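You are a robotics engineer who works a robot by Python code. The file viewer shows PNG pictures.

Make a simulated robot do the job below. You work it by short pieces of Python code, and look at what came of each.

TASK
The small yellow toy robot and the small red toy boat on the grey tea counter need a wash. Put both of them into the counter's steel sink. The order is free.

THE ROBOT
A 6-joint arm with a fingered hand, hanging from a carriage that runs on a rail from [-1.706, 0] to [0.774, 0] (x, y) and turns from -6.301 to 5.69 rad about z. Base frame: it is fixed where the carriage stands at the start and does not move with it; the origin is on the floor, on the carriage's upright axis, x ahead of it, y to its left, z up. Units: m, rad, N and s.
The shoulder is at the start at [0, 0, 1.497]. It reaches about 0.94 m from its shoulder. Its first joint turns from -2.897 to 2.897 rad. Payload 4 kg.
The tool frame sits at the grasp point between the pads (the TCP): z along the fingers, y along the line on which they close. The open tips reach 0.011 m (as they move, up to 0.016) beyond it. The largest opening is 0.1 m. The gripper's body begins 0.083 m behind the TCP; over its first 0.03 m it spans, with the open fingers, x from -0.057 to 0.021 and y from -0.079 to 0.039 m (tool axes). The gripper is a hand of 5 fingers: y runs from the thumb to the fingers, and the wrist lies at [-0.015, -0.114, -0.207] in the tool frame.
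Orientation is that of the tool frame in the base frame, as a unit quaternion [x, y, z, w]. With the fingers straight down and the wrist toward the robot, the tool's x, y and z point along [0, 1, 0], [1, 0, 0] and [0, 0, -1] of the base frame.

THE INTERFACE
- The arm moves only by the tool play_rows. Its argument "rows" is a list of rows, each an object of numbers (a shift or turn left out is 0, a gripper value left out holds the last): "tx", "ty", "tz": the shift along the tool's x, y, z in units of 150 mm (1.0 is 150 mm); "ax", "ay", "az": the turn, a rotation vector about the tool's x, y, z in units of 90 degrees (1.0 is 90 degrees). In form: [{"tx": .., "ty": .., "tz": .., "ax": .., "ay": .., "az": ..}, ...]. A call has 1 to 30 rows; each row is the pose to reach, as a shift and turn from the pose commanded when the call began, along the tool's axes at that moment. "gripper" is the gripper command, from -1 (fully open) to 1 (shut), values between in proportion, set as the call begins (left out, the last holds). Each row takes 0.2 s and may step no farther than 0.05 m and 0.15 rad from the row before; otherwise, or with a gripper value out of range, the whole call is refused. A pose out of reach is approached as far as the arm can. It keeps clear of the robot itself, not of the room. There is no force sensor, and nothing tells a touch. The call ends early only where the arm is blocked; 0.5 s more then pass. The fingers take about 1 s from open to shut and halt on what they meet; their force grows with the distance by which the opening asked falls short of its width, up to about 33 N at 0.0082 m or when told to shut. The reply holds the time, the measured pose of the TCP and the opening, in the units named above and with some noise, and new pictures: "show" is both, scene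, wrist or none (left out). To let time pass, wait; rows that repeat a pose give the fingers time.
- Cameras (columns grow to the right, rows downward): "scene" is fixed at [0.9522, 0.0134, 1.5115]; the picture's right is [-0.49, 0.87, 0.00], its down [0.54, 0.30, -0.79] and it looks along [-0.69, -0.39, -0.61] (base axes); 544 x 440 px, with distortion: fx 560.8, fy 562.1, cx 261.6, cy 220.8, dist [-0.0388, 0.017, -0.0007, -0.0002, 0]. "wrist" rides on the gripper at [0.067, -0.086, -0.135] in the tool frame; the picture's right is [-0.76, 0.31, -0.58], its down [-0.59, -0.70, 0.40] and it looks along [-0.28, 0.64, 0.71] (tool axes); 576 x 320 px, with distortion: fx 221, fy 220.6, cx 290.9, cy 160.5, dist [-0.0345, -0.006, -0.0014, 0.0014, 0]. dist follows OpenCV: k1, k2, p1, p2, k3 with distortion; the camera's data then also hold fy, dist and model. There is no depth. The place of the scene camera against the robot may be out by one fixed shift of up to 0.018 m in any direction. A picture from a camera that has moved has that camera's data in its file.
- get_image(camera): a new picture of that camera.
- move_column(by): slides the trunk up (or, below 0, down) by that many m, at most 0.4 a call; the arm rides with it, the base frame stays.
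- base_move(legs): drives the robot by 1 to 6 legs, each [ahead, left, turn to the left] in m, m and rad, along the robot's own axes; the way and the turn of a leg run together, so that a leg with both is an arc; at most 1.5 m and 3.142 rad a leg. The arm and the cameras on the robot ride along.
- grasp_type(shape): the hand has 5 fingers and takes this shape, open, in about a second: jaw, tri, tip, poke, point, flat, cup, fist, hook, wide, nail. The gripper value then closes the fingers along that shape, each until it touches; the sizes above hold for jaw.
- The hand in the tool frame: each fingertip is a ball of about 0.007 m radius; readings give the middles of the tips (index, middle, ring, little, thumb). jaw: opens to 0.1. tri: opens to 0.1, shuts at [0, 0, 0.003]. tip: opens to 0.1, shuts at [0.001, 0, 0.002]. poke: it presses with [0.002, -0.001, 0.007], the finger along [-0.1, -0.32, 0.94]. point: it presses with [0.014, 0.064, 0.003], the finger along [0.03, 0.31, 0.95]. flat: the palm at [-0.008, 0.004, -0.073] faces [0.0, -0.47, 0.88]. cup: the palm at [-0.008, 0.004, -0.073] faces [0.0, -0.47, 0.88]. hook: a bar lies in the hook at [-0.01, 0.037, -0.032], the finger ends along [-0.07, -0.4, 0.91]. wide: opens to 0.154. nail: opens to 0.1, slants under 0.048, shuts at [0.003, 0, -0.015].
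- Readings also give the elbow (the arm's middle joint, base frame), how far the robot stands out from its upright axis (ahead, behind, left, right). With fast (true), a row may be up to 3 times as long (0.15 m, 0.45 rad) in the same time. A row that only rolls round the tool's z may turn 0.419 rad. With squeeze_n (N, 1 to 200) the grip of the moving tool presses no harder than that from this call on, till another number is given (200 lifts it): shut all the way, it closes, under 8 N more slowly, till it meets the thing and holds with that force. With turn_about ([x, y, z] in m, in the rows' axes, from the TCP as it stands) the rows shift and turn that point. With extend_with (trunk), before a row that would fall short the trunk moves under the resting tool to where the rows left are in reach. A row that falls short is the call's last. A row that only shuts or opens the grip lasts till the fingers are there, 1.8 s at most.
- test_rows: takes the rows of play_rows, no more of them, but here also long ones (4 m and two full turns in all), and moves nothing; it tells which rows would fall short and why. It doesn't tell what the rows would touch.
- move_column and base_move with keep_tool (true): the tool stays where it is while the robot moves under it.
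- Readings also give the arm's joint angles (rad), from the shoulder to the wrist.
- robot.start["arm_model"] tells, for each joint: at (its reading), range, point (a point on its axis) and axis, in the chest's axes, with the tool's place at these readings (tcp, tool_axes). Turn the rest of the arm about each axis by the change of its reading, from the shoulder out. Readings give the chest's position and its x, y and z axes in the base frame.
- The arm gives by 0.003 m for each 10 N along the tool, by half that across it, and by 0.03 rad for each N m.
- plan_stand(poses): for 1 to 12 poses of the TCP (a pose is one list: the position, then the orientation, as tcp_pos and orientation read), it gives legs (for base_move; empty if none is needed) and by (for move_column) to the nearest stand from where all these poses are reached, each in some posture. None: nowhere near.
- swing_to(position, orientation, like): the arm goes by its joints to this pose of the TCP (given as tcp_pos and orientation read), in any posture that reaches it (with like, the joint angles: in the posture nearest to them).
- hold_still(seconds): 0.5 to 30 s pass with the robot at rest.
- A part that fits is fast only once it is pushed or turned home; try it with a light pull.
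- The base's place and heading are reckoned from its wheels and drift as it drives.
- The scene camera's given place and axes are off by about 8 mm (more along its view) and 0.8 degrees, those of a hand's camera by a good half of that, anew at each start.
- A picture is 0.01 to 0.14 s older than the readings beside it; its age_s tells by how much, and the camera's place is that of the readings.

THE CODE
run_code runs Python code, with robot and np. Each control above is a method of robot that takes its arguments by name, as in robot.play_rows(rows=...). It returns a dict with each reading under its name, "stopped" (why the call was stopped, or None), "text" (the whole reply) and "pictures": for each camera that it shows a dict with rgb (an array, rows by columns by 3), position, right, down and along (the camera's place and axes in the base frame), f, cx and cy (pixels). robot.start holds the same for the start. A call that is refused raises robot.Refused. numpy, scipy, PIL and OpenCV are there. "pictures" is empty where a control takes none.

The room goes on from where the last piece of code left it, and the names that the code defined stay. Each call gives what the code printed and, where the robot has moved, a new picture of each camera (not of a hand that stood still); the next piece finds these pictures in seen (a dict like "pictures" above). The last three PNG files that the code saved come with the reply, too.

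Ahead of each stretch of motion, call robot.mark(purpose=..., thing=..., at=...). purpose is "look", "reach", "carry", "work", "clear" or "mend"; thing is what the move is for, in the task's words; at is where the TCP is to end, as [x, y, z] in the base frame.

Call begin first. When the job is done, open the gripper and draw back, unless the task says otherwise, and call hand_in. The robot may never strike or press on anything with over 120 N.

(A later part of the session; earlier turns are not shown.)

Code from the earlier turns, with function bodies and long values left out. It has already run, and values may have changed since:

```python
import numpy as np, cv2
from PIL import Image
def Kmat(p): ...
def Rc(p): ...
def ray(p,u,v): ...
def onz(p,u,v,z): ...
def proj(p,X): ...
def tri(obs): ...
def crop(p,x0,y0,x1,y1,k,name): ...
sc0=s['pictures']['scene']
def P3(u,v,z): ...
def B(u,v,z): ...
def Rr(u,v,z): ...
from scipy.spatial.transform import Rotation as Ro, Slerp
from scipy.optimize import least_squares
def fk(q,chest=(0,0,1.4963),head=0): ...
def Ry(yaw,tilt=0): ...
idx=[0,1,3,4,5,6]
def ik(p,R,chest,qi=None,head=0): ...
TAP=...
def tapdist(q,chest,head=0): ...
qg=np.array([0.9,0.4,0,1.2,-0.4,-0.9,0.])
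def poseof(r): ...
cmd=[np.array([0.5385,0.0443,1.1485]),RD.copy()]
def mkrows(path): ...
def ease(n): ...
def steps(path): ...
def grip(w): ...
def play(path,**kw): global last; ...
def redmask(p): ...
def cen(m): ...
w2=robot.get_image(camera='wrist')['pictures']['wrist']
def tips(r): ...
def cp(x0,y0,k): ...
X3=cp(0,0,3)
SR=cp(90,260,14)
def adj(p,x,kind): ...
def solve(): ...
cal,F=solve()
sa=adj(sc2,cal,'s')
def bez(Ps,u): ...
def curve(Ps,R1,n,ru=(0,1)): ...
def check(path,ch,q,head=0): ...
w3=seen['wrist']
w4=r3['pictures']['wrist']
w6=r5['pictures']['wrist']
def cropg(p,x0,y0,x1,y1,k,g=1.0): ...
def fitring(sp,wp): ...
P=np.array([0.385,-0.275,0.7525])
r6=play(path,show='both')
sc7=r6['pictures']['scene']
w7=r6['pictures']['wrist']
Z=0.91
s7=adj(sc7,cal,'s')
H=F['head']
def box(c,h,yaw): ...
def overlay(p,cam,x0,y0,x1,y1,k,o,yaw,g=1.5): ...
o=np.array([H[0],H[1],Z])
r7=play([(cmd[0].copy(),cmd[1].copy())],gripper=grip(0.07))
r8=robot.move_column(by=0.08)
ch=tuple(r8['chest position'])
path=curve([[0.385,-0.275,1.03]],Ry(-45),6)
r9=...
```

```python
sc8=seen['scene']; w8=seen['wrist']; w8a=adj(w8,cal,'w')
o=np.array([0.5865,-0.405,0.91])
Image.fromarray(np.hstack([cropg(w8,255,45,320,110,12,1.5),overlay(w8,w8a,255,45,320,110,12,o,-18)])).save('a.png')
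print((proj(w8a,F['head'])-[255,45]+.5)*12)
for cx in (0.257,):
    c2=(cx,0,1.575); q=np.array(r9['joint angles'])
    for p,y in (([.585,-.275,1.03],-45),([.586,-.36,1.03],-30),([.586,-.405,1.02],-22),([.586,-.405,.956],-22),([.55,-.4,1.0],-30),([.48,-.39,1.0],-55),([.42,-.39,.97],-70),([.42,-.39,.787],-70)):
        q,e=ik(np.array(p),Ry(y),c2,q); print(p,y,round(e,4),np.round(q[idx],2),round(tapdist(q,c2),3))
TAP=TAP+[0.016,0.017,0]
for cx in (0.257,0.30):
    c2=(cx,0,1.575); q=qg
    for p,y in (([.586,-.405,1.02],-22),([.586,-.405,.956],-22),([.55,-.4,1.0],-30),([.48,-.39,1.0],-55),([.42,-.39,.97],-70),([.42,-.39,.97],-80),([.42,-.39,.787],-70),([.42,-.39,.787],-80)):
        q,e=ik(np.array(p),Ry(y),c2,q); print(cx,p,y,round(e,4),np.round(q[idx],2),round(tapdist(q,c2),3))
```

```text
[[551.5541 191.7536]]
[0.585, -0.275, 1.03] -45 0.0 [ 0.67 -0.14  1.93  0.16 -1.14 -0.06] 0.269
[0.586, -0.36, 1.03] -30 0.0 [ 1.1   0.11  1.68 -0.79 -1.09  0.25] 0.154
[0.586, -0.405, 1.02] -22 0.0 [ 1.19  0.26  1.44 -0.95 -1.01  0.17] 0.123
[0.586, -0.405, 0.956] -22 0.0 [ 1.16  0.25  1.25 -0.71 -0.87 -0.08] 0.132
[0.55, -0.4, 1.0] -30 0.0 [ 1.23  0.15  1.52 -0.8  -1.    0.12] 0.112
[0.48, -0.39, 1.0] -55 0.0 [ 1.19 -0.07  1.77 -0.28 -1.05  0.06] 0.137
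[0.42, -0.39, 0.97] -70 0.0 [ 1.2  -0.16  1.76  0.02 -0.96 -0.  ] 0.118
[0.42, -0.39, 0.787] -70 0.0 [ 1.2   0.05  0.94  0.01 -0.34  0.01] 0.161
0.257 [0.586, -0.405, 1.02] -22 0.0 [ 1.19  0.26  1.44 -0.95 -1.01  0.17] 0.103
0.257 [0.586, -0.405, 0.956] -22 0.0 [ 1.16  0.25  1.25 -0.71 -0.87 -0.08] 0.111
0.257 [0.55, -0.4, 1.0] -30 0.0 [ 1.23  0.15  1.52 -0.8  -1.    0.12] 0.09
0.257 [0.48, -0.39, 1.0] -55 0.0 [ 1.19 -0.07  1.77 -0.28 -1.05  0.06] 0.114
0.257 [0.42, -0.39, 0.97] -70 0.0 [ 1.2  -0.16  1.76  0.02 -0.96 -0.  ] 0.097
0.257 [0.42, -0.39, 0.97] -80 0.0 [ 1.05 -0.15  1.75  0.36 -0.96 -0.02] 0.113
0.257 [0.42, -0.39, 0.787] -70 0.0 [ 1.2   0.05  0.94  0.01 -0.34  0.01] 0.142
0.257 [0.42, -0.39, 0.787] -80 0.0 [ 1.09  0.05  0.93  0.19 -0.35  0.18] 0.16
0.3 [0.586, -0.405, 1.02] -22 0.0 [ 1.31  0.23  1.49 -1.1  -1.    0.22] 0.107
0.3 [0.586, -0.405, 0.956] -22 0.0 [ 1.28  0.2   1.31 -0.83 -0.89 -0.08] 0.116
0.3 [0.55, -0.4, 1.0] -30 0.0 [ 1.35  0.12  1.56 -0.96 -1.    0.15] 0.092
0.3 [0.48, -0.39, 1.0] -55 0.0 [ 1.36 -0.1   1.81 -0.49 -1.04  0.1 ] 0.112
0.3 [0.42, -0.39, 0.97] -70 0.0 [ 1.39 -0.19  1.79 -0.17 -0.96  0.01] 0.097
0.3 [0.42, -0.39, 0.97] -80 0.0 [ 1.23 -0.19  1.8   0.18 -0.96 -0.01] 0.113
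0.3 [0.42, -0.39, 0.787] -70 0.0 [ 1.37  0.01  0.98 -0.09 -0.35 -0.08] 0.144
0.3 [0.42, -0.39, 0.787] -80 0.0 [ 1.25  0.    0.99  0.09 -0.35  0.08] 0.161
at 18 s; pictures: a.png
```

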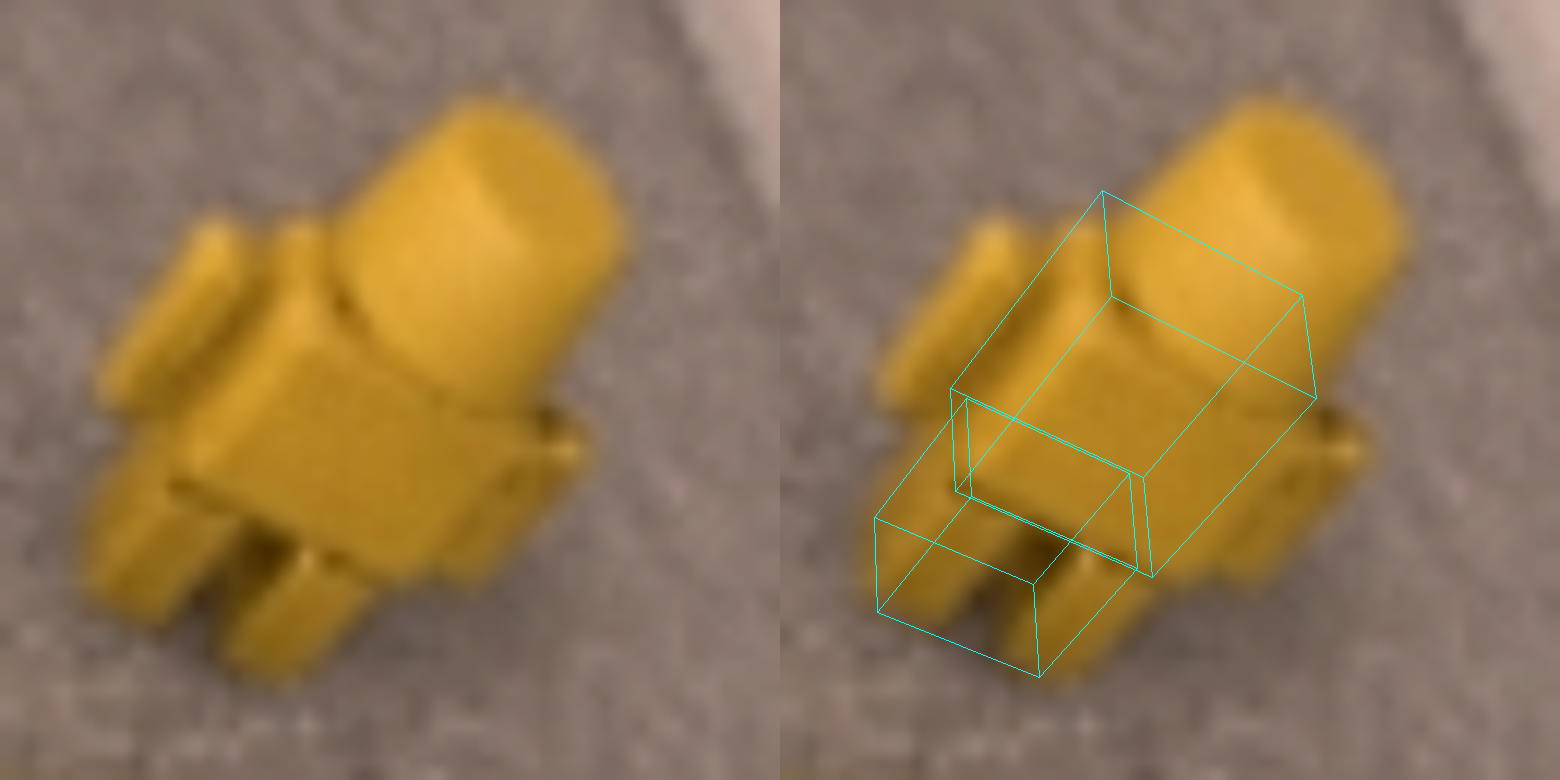

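```python
im=cropg(sc0,150,0,300,130,9,1.3).copy()
uv=((proj(sa,TAP)-[150,0]+.5)*9).astype(int)
for a in uv: cv2.circle(im,tuple(map(int,a)),5,(255,0,0),-1)
Image.fromarray(im).save('a.png')
print(tri([(sa,*X3(540,565)),(w8a,418,272)]))
Image.fromarray(cropg(w8,380,230,460,320,10,1.5)).save('b.png')
```

```text
(array([ 0.228 , -0.567 ,  0.9087]), [np.float64(0.03340135437902777), np.float64(0.03340135437902782)])
at 18 s; pictures: a.png, b.png
```

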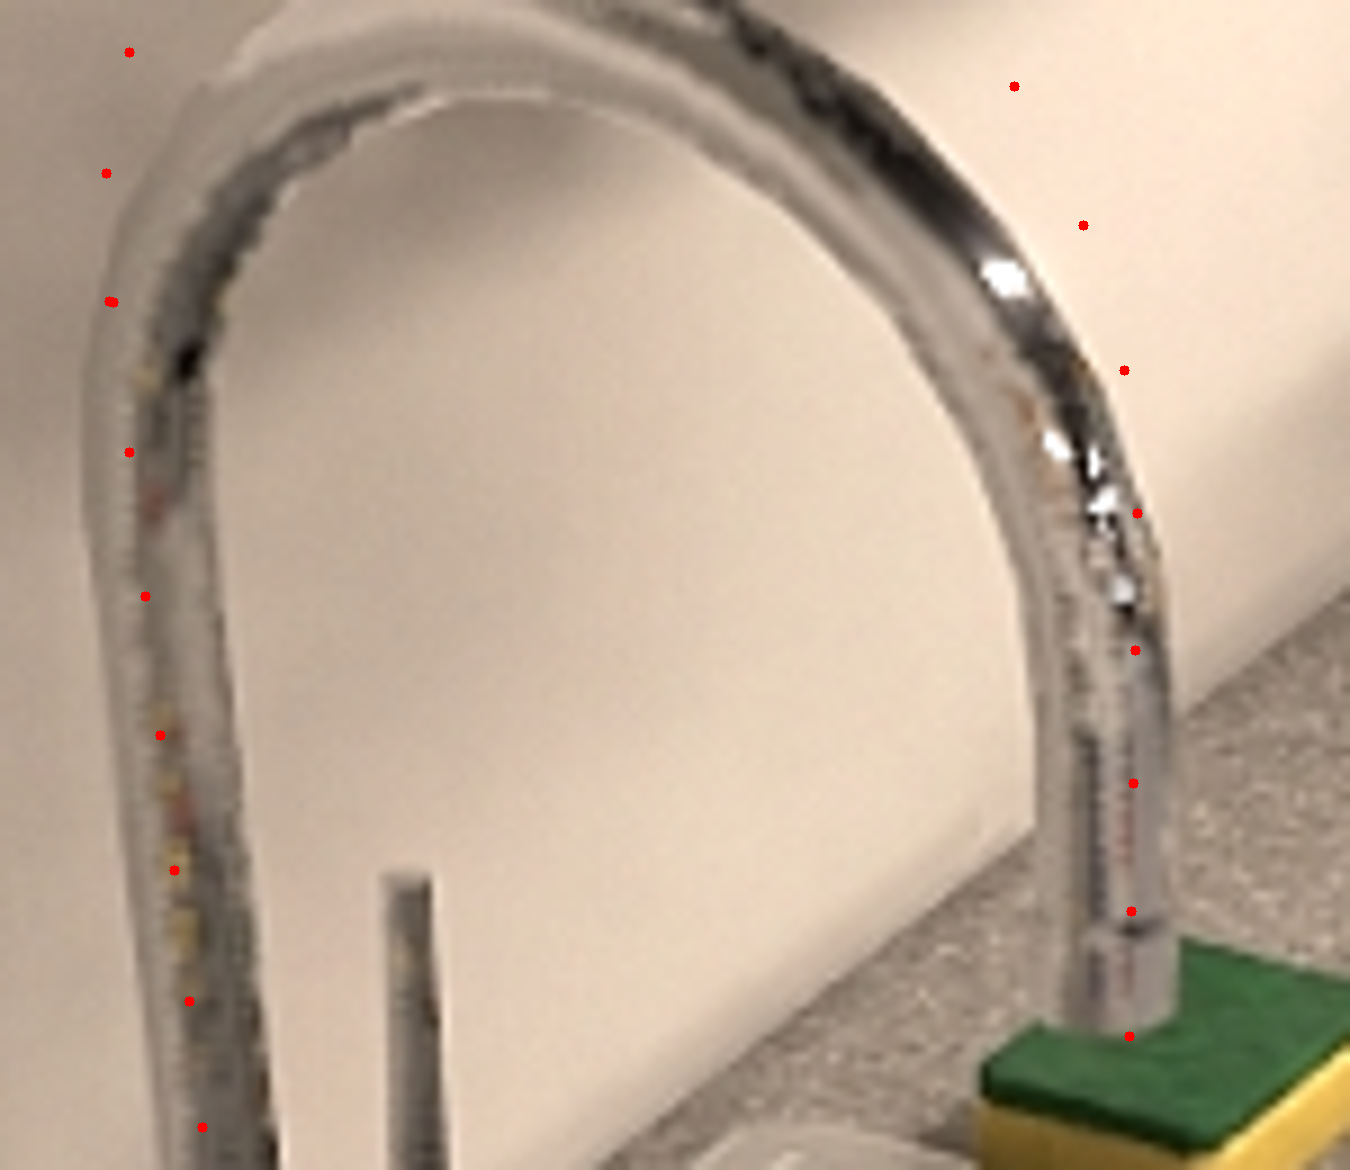

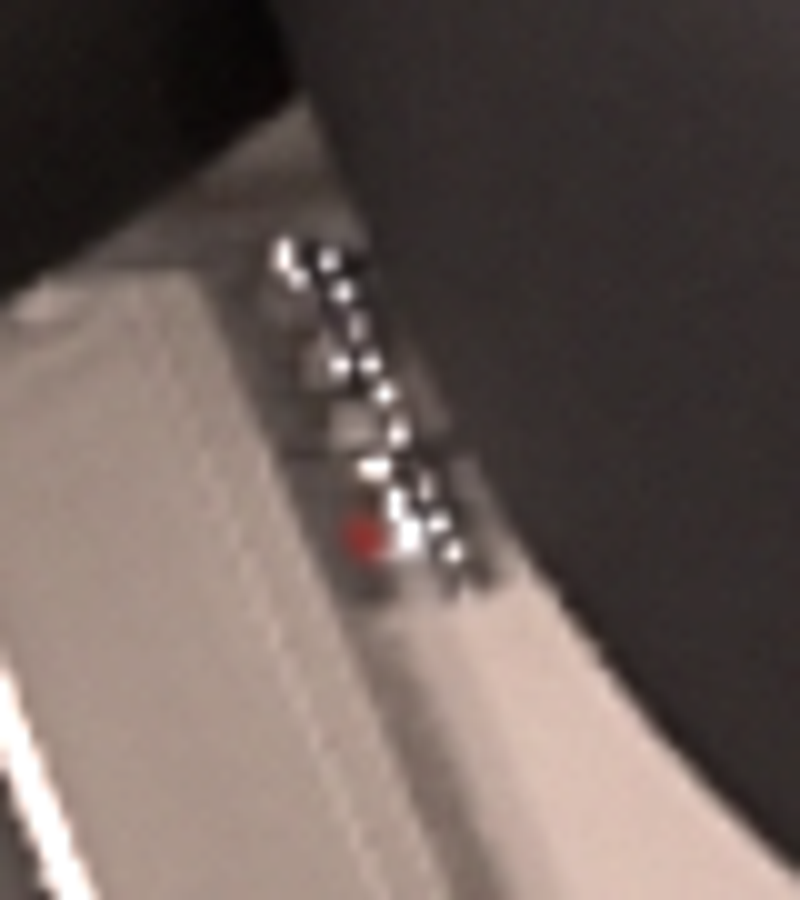

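```python
T9=cp(150,0,9)
pts=np.array([T9(*a) for a in ((218,1150),(183,800),(152,500),(158,330),(205,190),(300,80),(500,25),(700,70),(870,195),(1000,360),(1085,570),(1105,780),(1110,900))])
def tapmodel(x,n=200):
    x0,y0,phi,R,h=x; d=np.array([np.sin(phi),np.cos(phi),0]); b=np.array([x0,y0,0]); a=np.linspace(0,np.pi,n)
    return np.vstack([b+np.outer(np.linspace(.91,h,n),[0,0,1]), b+np.outer(R-R*np.cos(a),d)+np.outer(h+R*np.sin(a),[0,0,1]), b+2*R*d+np.outer(np.linspace(h,1.105,n//4),[0,0,1])])
def f(x):
    uv=proj(sa,tapmodel(x,1500)); return np.r_[np.linalg.norm(pts[:,None]-uv[None],axis=2).min(1),(x[0]-.282)/.002,(x[1]+.53)/.002]
for ph in (-.2,0,.2):
    r=least_squares(f,[.282,-.53,ph,.097,1.16],x_scale=.01,diff_step=None); print(r.x,r.cost,tapmodel(r.x)[-1])
r=least_squares(f,[.282,-.53,0,.097,1.16],x_scale=.01); TAP=tapmodel(r.x,24)
for cx in (0.257,):
    c2=(cx,0,1.575); q=qg
    for p,y in (([.586,-.405,1.02],-22),([.586,-.405,.956],-22),([.55,-.4,1.0],-35),([.48,-.39,1.0],-62),([.43,-.39,.97],-80),([.43,-.39,.787],-80)):
        q,e=ik(np.array(p),Ry(y),c2,q); print(cx,p,y,round(e,4),np.round(q[idx],2),round(tapdist(q,c2),3))
```

```text
[ 0.2807 -0.5284  0.0424  0.0979  1.1635] 1.1040373039957736 [ 0.289  -0.3328  1.105 ]
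[ 0.2807 -0.5284  0.0419  0.0979  1.1635] 1.1054513063804536 [ 0.289  -0.3328  1.105 ]
[ 0.2807 -0.5284  0.0437  0.098   1.1635] 1.1059286483786157 [ 0.2893 -0.3326  1.105 ]
0.257 [0.586, -0.405, 1.02] -22 0.0 [ 1.19  0.26  1.44 -0.95 -1.01  0.17] 0.098
0.257 [0.586, -0.405, 0.956] -22 0.0 [ 1.16  0.25  1.25 -0.71 -0.87 -0.08] 0.103
0.257 [0.55, -0.4, 1.0] -35 0.0 [ 1.19  0.11  1.56 -0.67 -1.01  0.11] 0.096
0.257 [0.48, -0.39, 1.0] -62 0.0 [ 1.09 -0.09  1.79 -0.01 -1.05  0.  ] 0.129
0.257 [0.43, -0.39, 0.97] -80 0.0 [ 1.01 -0.13  1.74  0.4  -0.96 -0.02] 0.114
0.257 [0.43, -0.39, 0.787] -80 0.0 [ 1.06  0.07  0.91  0.21 -0.35  0.2 ] 0.158
at 18 s; pictures: none, as the robot has not moved
```

```python
robot.mark(purpose='reach',thing='small yellow toy robot',at=[0.5865,-0.405,0.956])
r10=robot.base_move(legs=[[0.2,0,0]]); print(r10['text'])
sc9=r10['pictures']['scene']
Image.fromarray(cropg(sc9,90,240,250,370,9,1.3)).save('a.png'); print((proj(sa,tips(r10))-[90,240]+.5)*9)
```

```text
t: 20.1
tcp_pos: [0.59, -0.2753, 1.0285]
orientation: [0.924, 0.383, 0.001, 0.001]
grip_width: 0.0703
shape: jaw
fingertips: [[0.0059, 0.0422, 0.0034], [-0.0114, 0.0422, 0.0033], [-0.0265, 0.0424, 0.0004], [-0.0431, 0.0428, -0.0151], [0.0004, -0.0434, 0.0034]]
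joint angles: [0.674, -0.138, 0.0, 1.925, 0.162, -1.134, -0.058]
elbow: [0.2496, 0.0073, 1.202]
trunk travel left (down, up): [-0.528, 0.072]
robot x, y, heading: [0.2612, -0.0027, 0.002]
stands out: [0.375, 0.1, 0.1, 0.346]
chest position: [0.2627, 0.0006, 1.5757]
chest axes: [[1.0, 0.0013, 0.0], [-0.0013, 1.0, 0.0], [0.0, 0.0, 1.0]]
[[ 613.5428  628.4395]
 [ 595.7812  533.8759]
 [ 576.851   439.3428]
 [ 544.198   270.8239]
 [1256.7028  470.0275]]
at 20 s; pictures: scene, wrist, a.png
```

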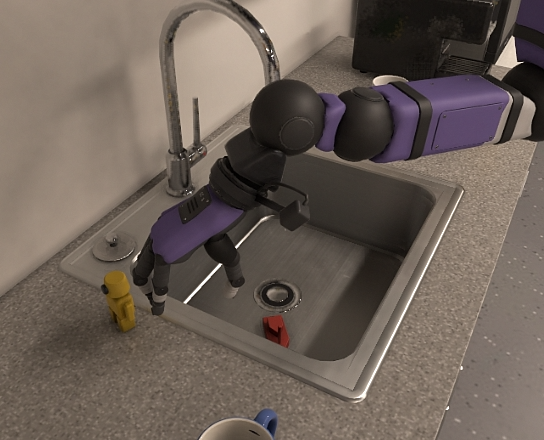

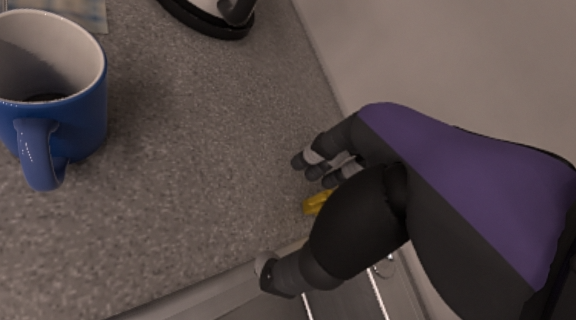

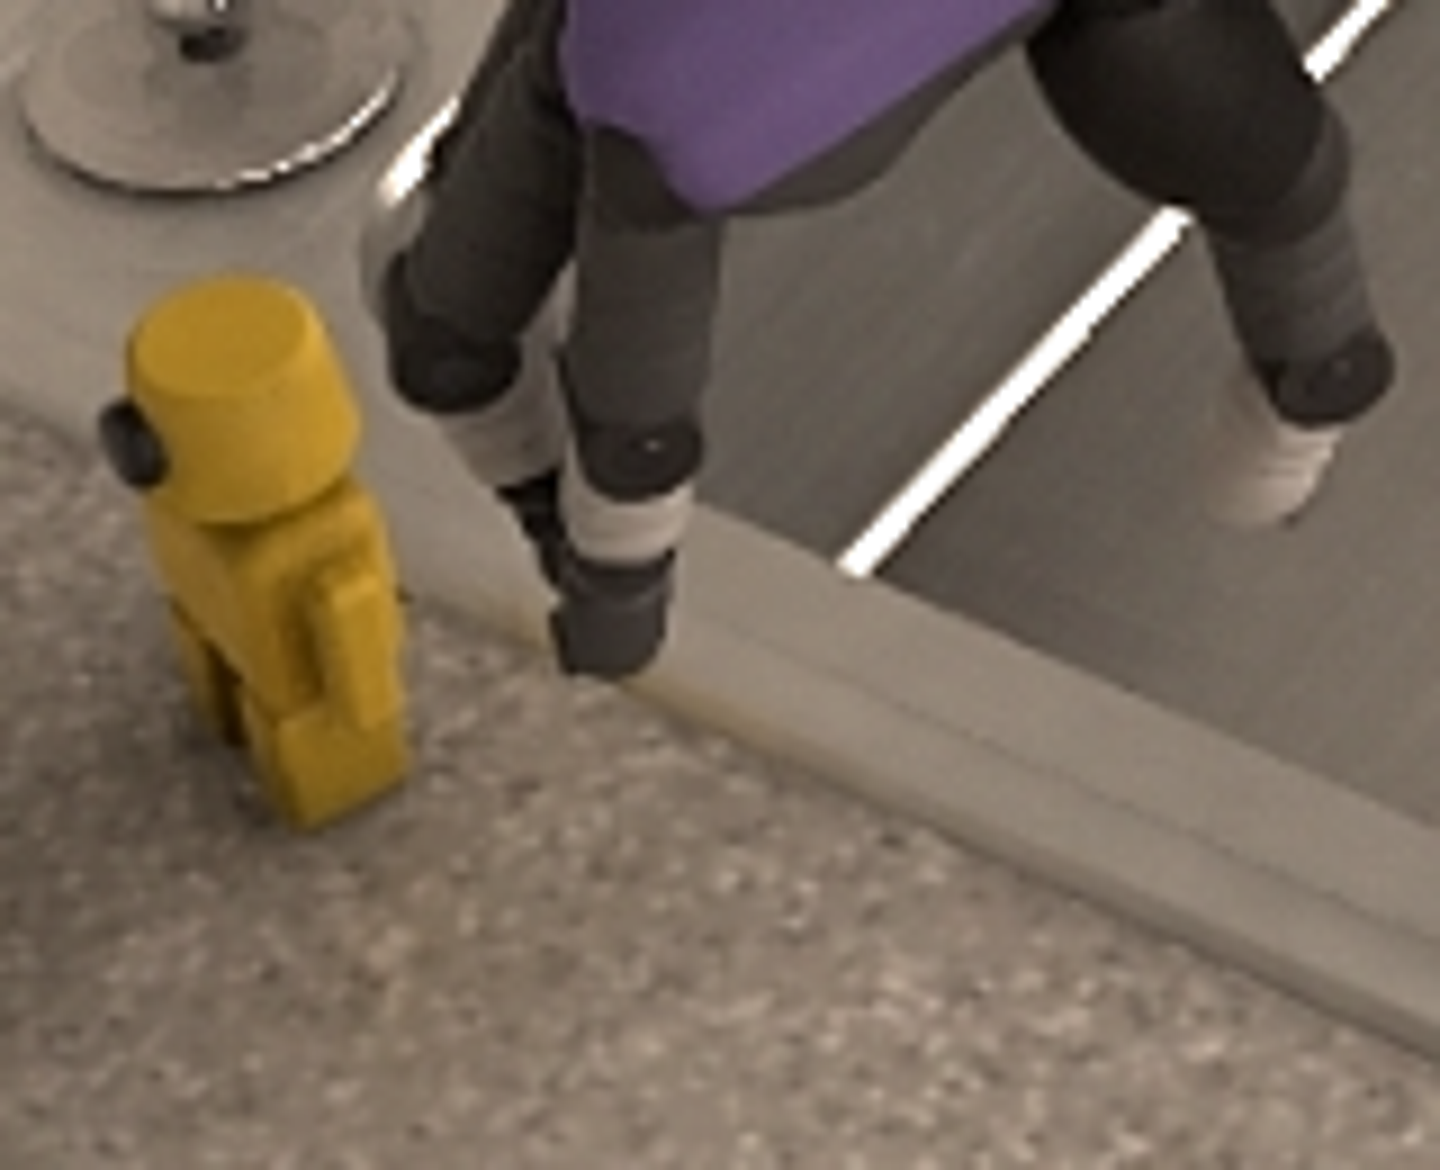

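```python
ch=tuple(r10['chest position'])
cmd[0]=np.array([0.5898,-0.2752,1.0288]); cmd[1]=Ry(-45.05)
RT=Ry(-21); o=np.array([0.5865,-0.405,0.91])
GT=o+RT@np.array([0.001,0.002,0])+[0,0,0.047]; print(GT)
path=curve([[0.589,-0.35,1.035],[GT[0],GT[1],1.04],[GT[0],GT[1],1.012]],RT,7,ru=(0,0.9))
check(path,ch,np.array(r10['joint angles']))
if steps(path)[1]<0.15:
    robot.mark(purpose='reach',thing='small yellow toy robot',at=GT.tolist())
    r11=play(path,show='both')
    sc10=r11['pictures']['scene']; w10=r11['pictures']['wrist']
    Image.fromarray(overlay(w10,adj(w10,cal,'w'),220,140,360,290,8,o,-18)).save('a.png')
    Image.fromarray(overlay(sc10,sa,60,200,190,340,8,o,-18)).save('b.png')
```

```text
[ 0.5887 -0.4048  0.957 ]
[ 0.5897 -0.2867  1.0298] yaw -44 e 0.0000 [ 0.73 -0.12  1.91  0.06 -1.14 -0.02] tap 0.235
[ 0.5895 -0.3062  1.0313] yaw -41 e 0.0000 [ 0.85 -0.08  1.87 -0.19 -1.14  0.07] tap 0.204
[ 0.5893 -0.3314  1.033 ] yaw -35 e 0.0000 [ 1.01  0.01  1.79 -0.59 -1.13  0.21] tap 0.160
[ 0.589  -0.3587  1.0336] yaw -27 e 0.0000 [ 1.13  0.12  1.67 -0.9  -1.08  0.29] tap 0.125
[ 0.5889 -0.3838  1.0312] yaw -22 e 0.0000 [ 1.19  0.22  1.54 -1.02 -1.04  0.26] tap 0.108
[ 0.5887 -0.4011  1.0226] yaw -21 e 0.0000 [ 1.2   0.26  1.45 -1.   -1.01  0.19] tap 0.101
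[ 0.5887 -0.4048  1.012 ] yaw -21 e 0.0000 [ 1.2   0.26  1.41 -0.94 -0.99  0.13] tap 0.100
(np.float64(0.027253398208071572), 0.1323625420059723)
every row is in reach
fingertips at the last pose, as now bent (base frame): [[0.631, -0.415, 1.009], [0.625, -0.431, 1.009], [0.62, -0.446, 1.013], [0.614, -0.461, 1.028], [0.549, -0.39, 1.009]]
t: 21.8
tcp_pos: [0.5907, -0.4059, 1.0133]
orientation: [0.824, 0.567, 0.0, 0.002]
grip_width: 0.0703
shape: jaw
fingertips: [[0.0059, 0.0422, 0.0034], [-0.0114, 0.0422, 0.0033], [-0.0265, 0.0424, 0.0004], [-0.0431, 0.0428, -0.0151], [0.0004, -0.0434, 0.0034]]
joint angles: [1.199, 0.264, 0.0, 1.41, -0.944, -0.988, 0.136]
elbow: [0.3084, -0.1235, 1.227]
joints allow a turn about the tool's z of: [1.571, -1.047]
trunk travel left (down, up): [-0.528, 0.072]
robot x, y, heading: [0.2617, -0.0027, 0.002]
stands out: [0.39, 0.094, 0.094, 0.472]
chest position: [0.2629, 0.0002, 1.5753]
chest axes: [[1.0, 0.0013, 0.0], [-0.0013, 1.0, -0.0001], [0.0, 0.0001, 1.0]]
err [ 0.002  -0.0011  0.0013] [-0.0033 -0.0023  0.0011]
at 22 s; pictures: scene, wrist, a.png, b.png
```

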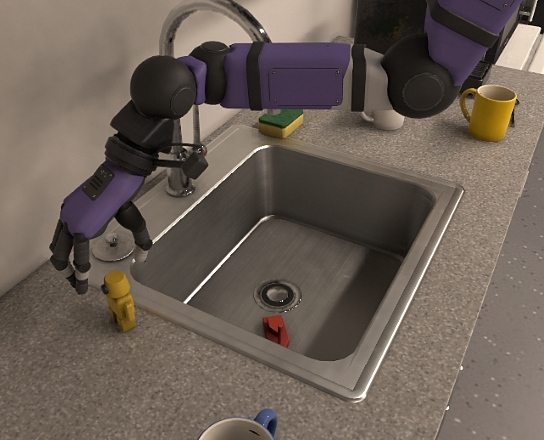

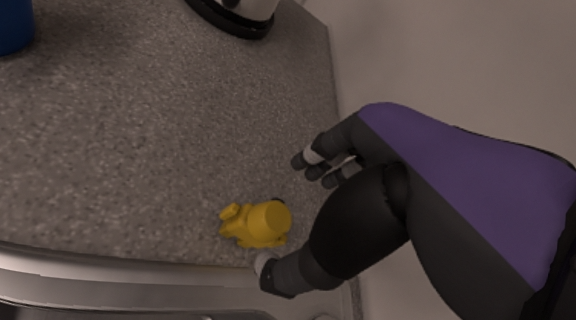

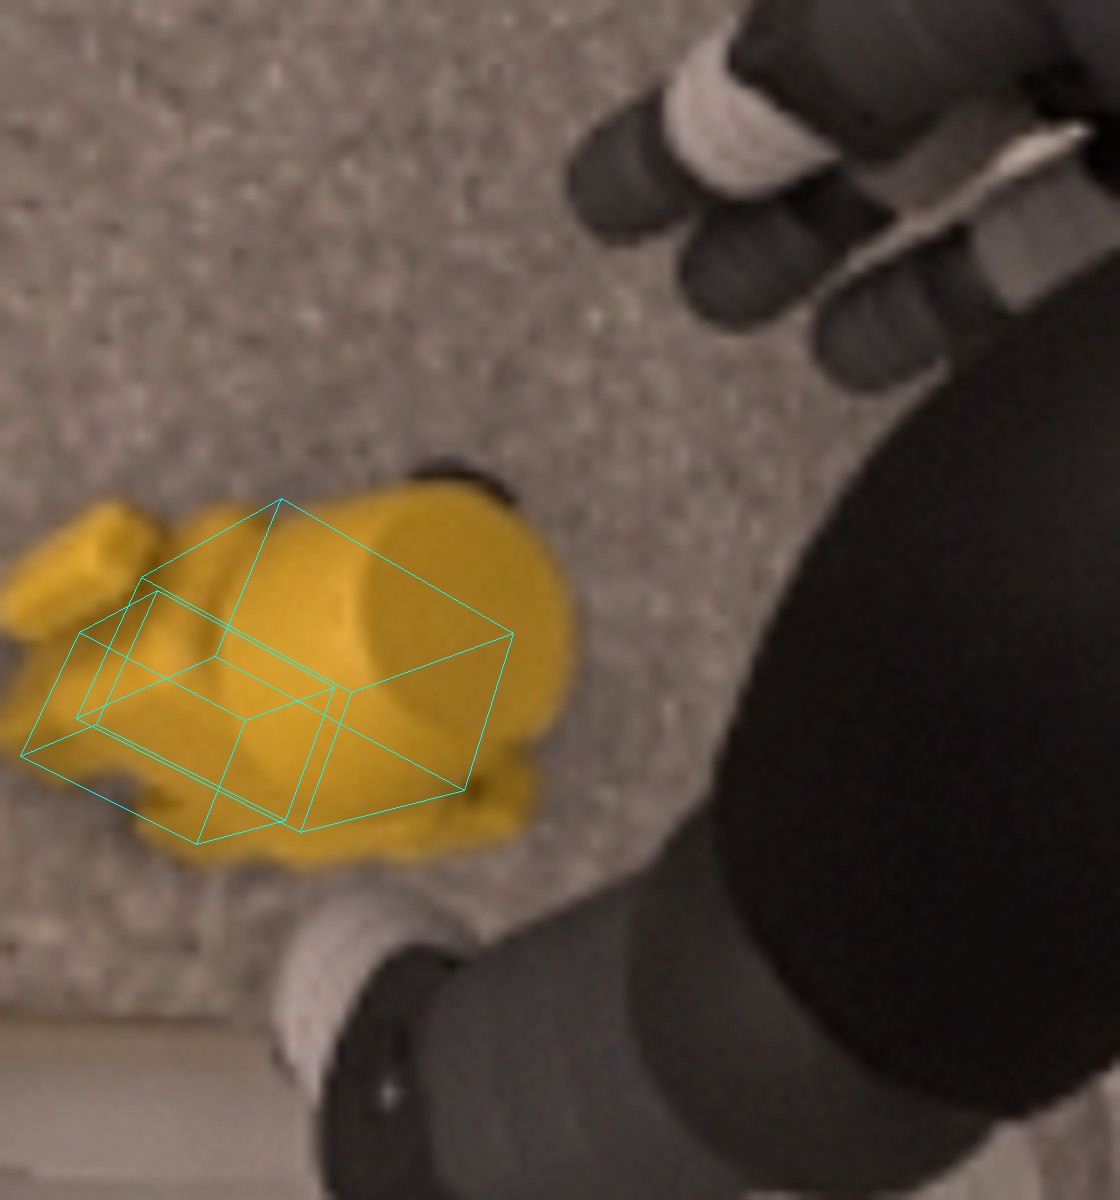

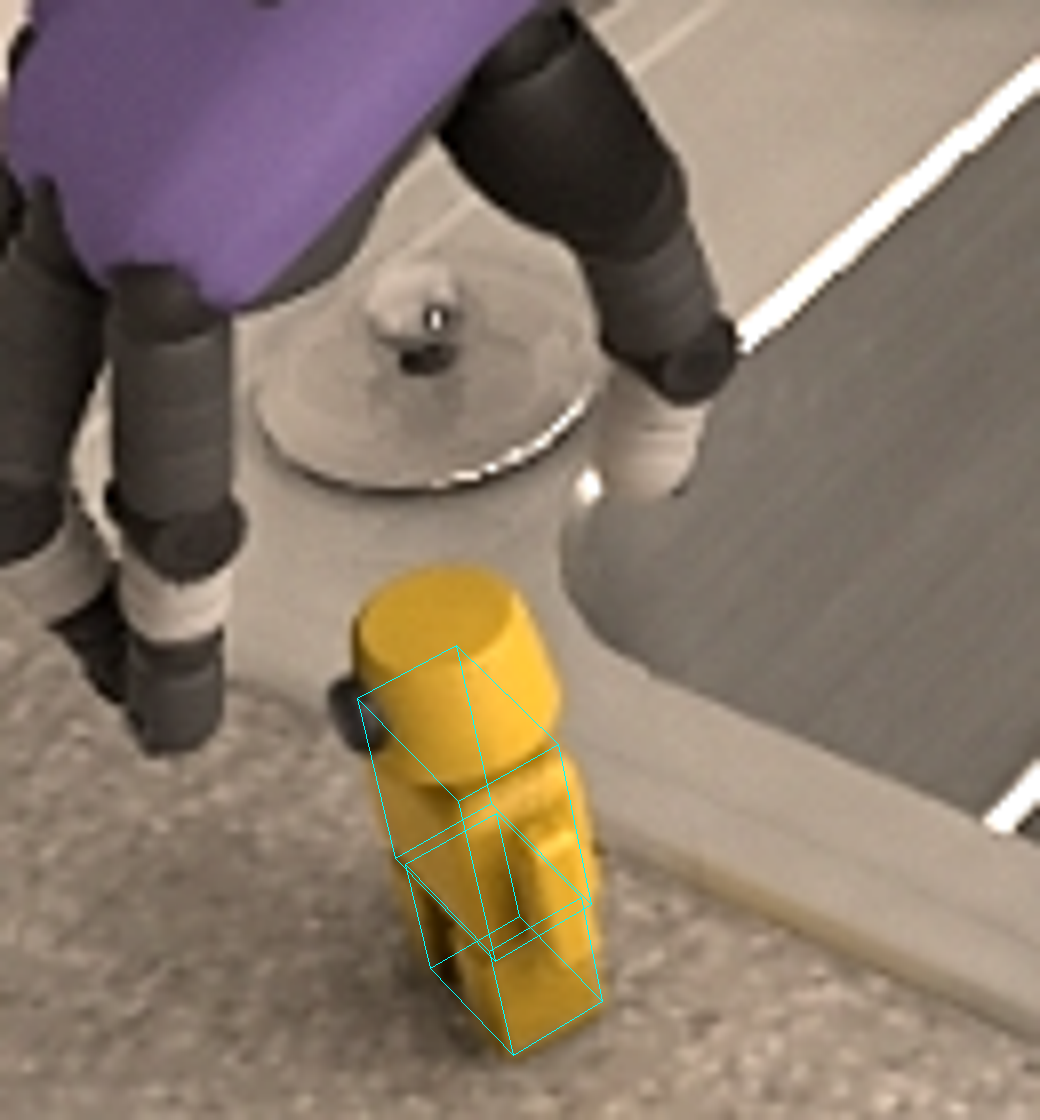

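```python
Hh,e=tri([(adj(w10,cal,'w'),*cp(220,140,8)(468,622)),(sa,*SR(345,245))]); print(Hh,e)
p,R=poseof(r11); print('in tool',R.T@(Hh-p))
off=p-cmd[0]
GT=np.array([Hh[0],Hh[1],0.91])+RT@np.array([0.0005,0.002,0])+[0,0,0.047]; print(GT)
assert np.linalg.norm(GT[:2]-p[:2])<0.008
path=curve([[GT[0]-0.001,GT[1]+0.0005,0.99],GT-[0.001,-0.0005,0.0005]],RT,4)
robot.mark(purpose='reach',thing='small yellow toy robot',at=GT.tolist())
r12=play(path,show='both')
sc11=r12['pictures']['scene']; w11=r12['pictures']['wrist']
Image.fromarray(cropg(w11,220,140,360,290,8,1.5)).save('a.png'); Image.fromarray(cropg(sc11,60,220,190,350,8,1.4)).save('b.png')
```

```text
[ 0.5848 -0.4054  0.9946] [np.float64(0.0009096131693929699), np.float64(0.0009096131693929897)]
in tool [-0.0016 -0.0058  0.0187]
[ 0.5868 -0.4056  0.957 ]
t: 23.1
tcp_pos: [0.5866, -0.4066, 0.9564]
orientation: [0.824, 0.567, 0.001, 0.003]
grip_width: 0.0703
shape: jaw
fingertips: [[0.0059, 0.0422, 0.0034], [-0.0114, 0.0422, 0.0033], [-0.0265, 0.0424, 0.0004], [-0.0431, 0.0428, -0.0151], [0.0004, -0.0434, 0.0034]]
joint angles: [1.183, 0.251, 0.0, 1.243, -0.744, -0.866, -0.091]
elbow: [0.3145, -0.1189, 1.2252]
joints allow a turn about the tool's z of: [2.094, -0.698]
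trunk travel left (down, up): [-0.528, 0.072]
robot x, y, heading: [0.2617, -0.0001, 0.0]
stands out: [0.387, 0.094, 0.094, 0.473]
chest position: [0.2629, 0.0003, 1.5753]
chest axes: [[1.0, 0.0013, 0.0], [-0.0013, 1.0, 0.0], [0.0, 0.0, 1.0]]
err [ 0.0008 -0.0015 -0.0001] [-0.0038 -0.005   0.0011]
at 23 s; pictures: scene, wrist, a.png, b.png
```

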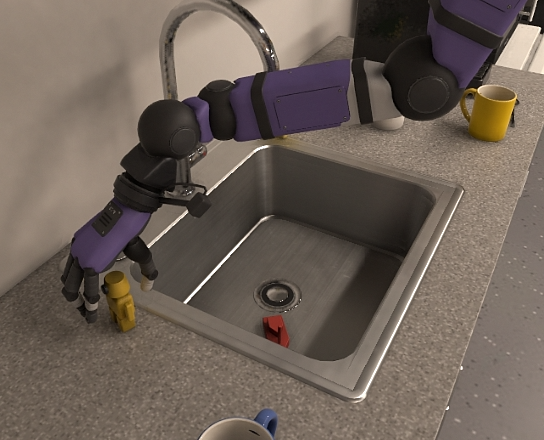

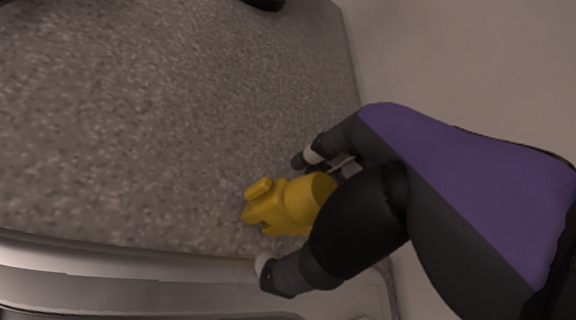

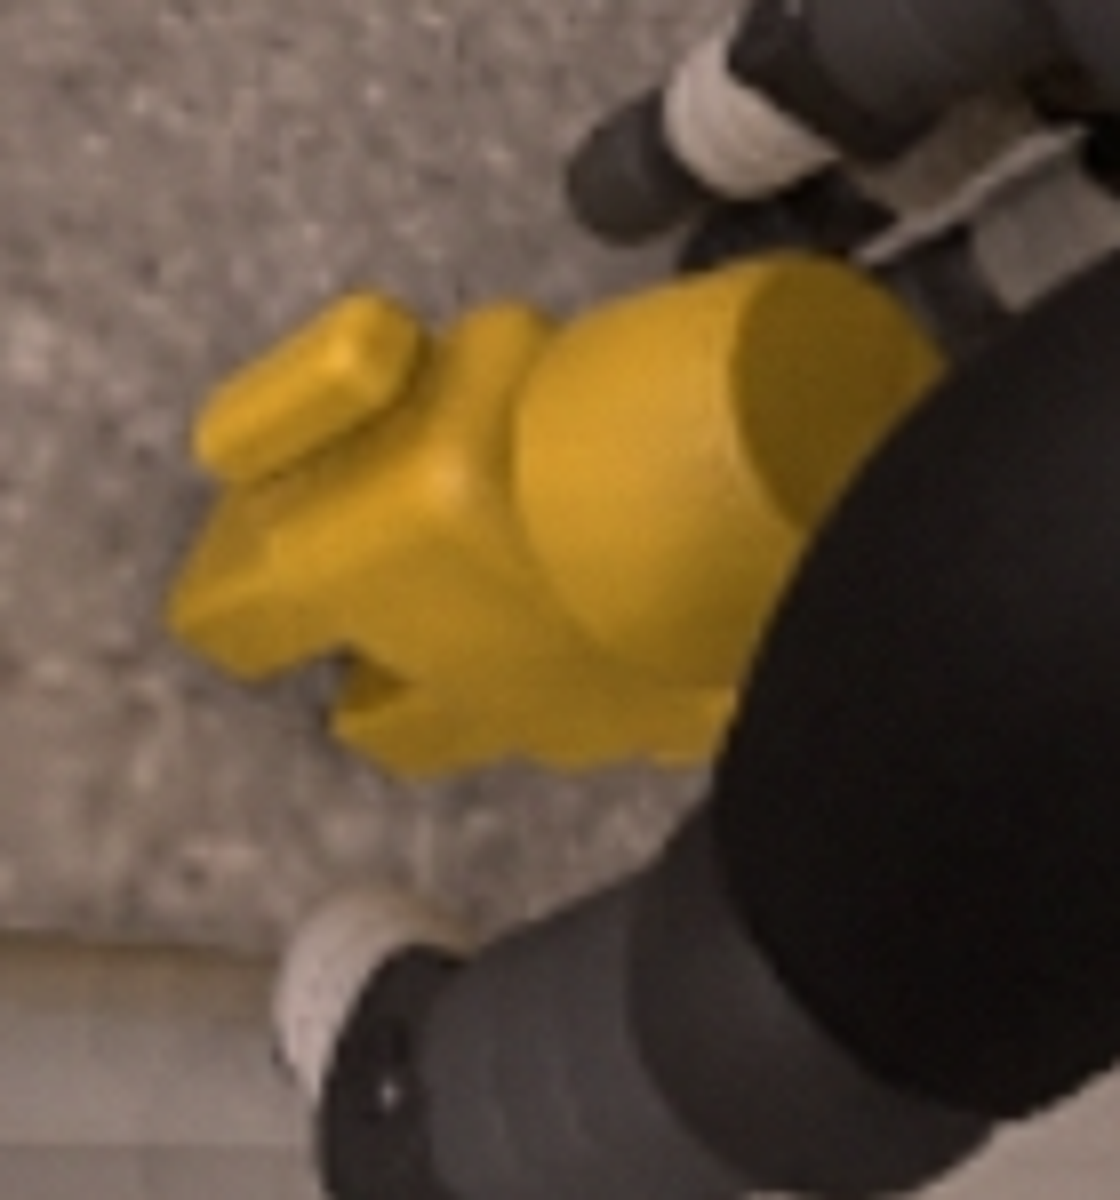

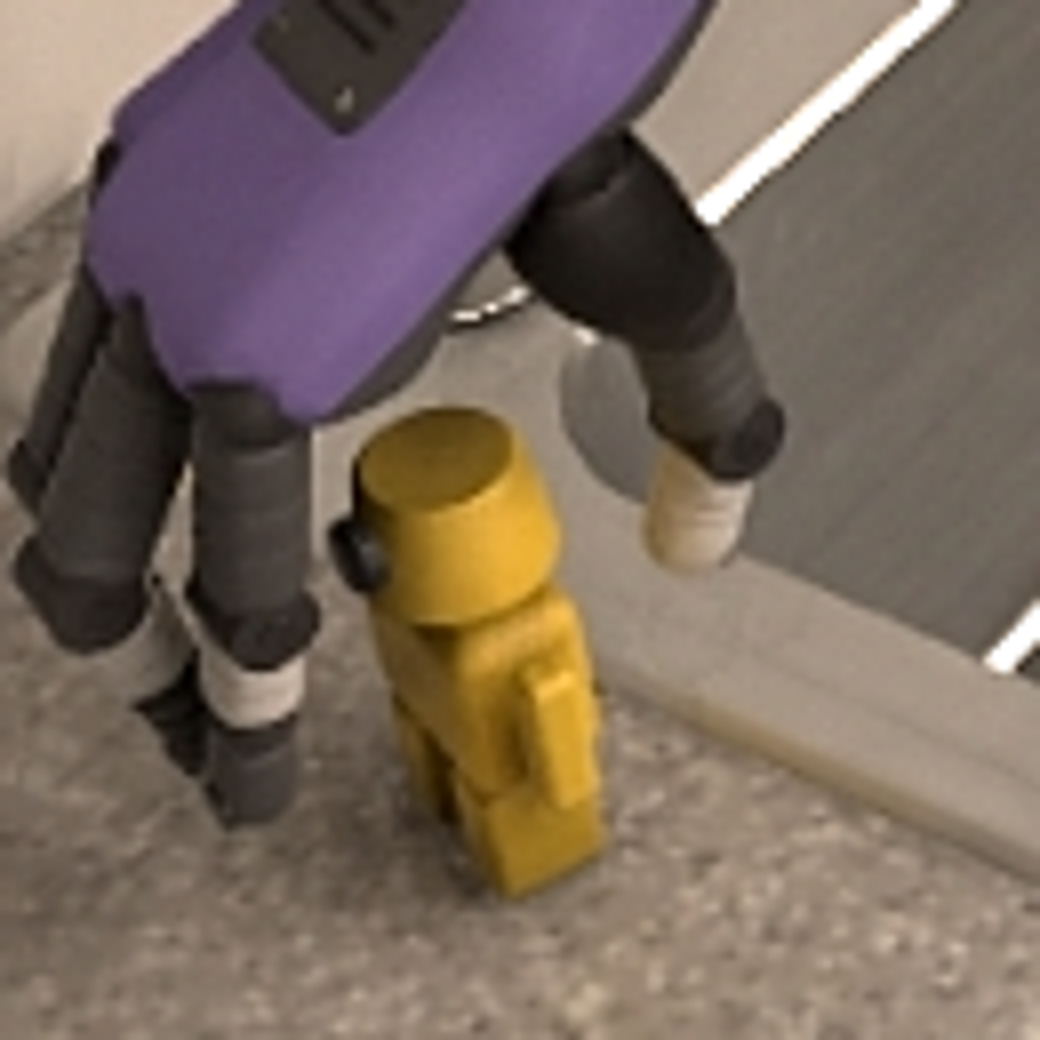

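```python
r13=play([(cmd[0].copy(),cmd[1].copy())],gripper=1,squeeze_n=9,show='both')
sc12=r13['pictures']['scene']; w12=r13['pictures']['wrist']
Image.fromarray(cropg(w12,220,140,360,290,8,1.5)).save('a.png'); Image.fromarray(cropg(sc12,60,220,190,350,8,1.4)).save('b.png')
```

```text
t: 26.0
tcp_pos: [0.5867, -0.4055, 0.9573]
orientation: [0.824, 0.567, 0.0, 0.003]
grip_width: 0.0212
shape: jaw
fingertips: [[0.0058, 0.0132, 0.0033], [-0.0108, 0.0127, 0.0038], [-0.0272, 0.0078, -0.0006], [-0.0432, 0.0449, -0.0156], [0.0013, -0.0218, 0.0029]]
joint angles: [1.182, 0.25, 0.0, 1.244, -0.744, -0.866, -0.093]
elbow: [0.3123, -0.1185, 1.228]
joints allow a turn about the tool's z of: [2.094, -0.698]
trunk travel left (down, up): [-0.528, 0.072]
robot x, y, heading: [0.2617, -0.0001, 0.0]
stands out: [0.369, 0.094, 0.094, 0.473]
chest position: [0.2628, 0.0003, 1.5753]
chest axes: [[1.0, 0.0013, 0.0], [-0.0013, 1.0, 0.0], [0.0, 0.0, 1.0]]
err [ 0.0009 -0.0004  0.0008] [-0.0049 -0.0034  0.0011]
at 26 s; pictures: scene, wrist, a.png, b.png
```

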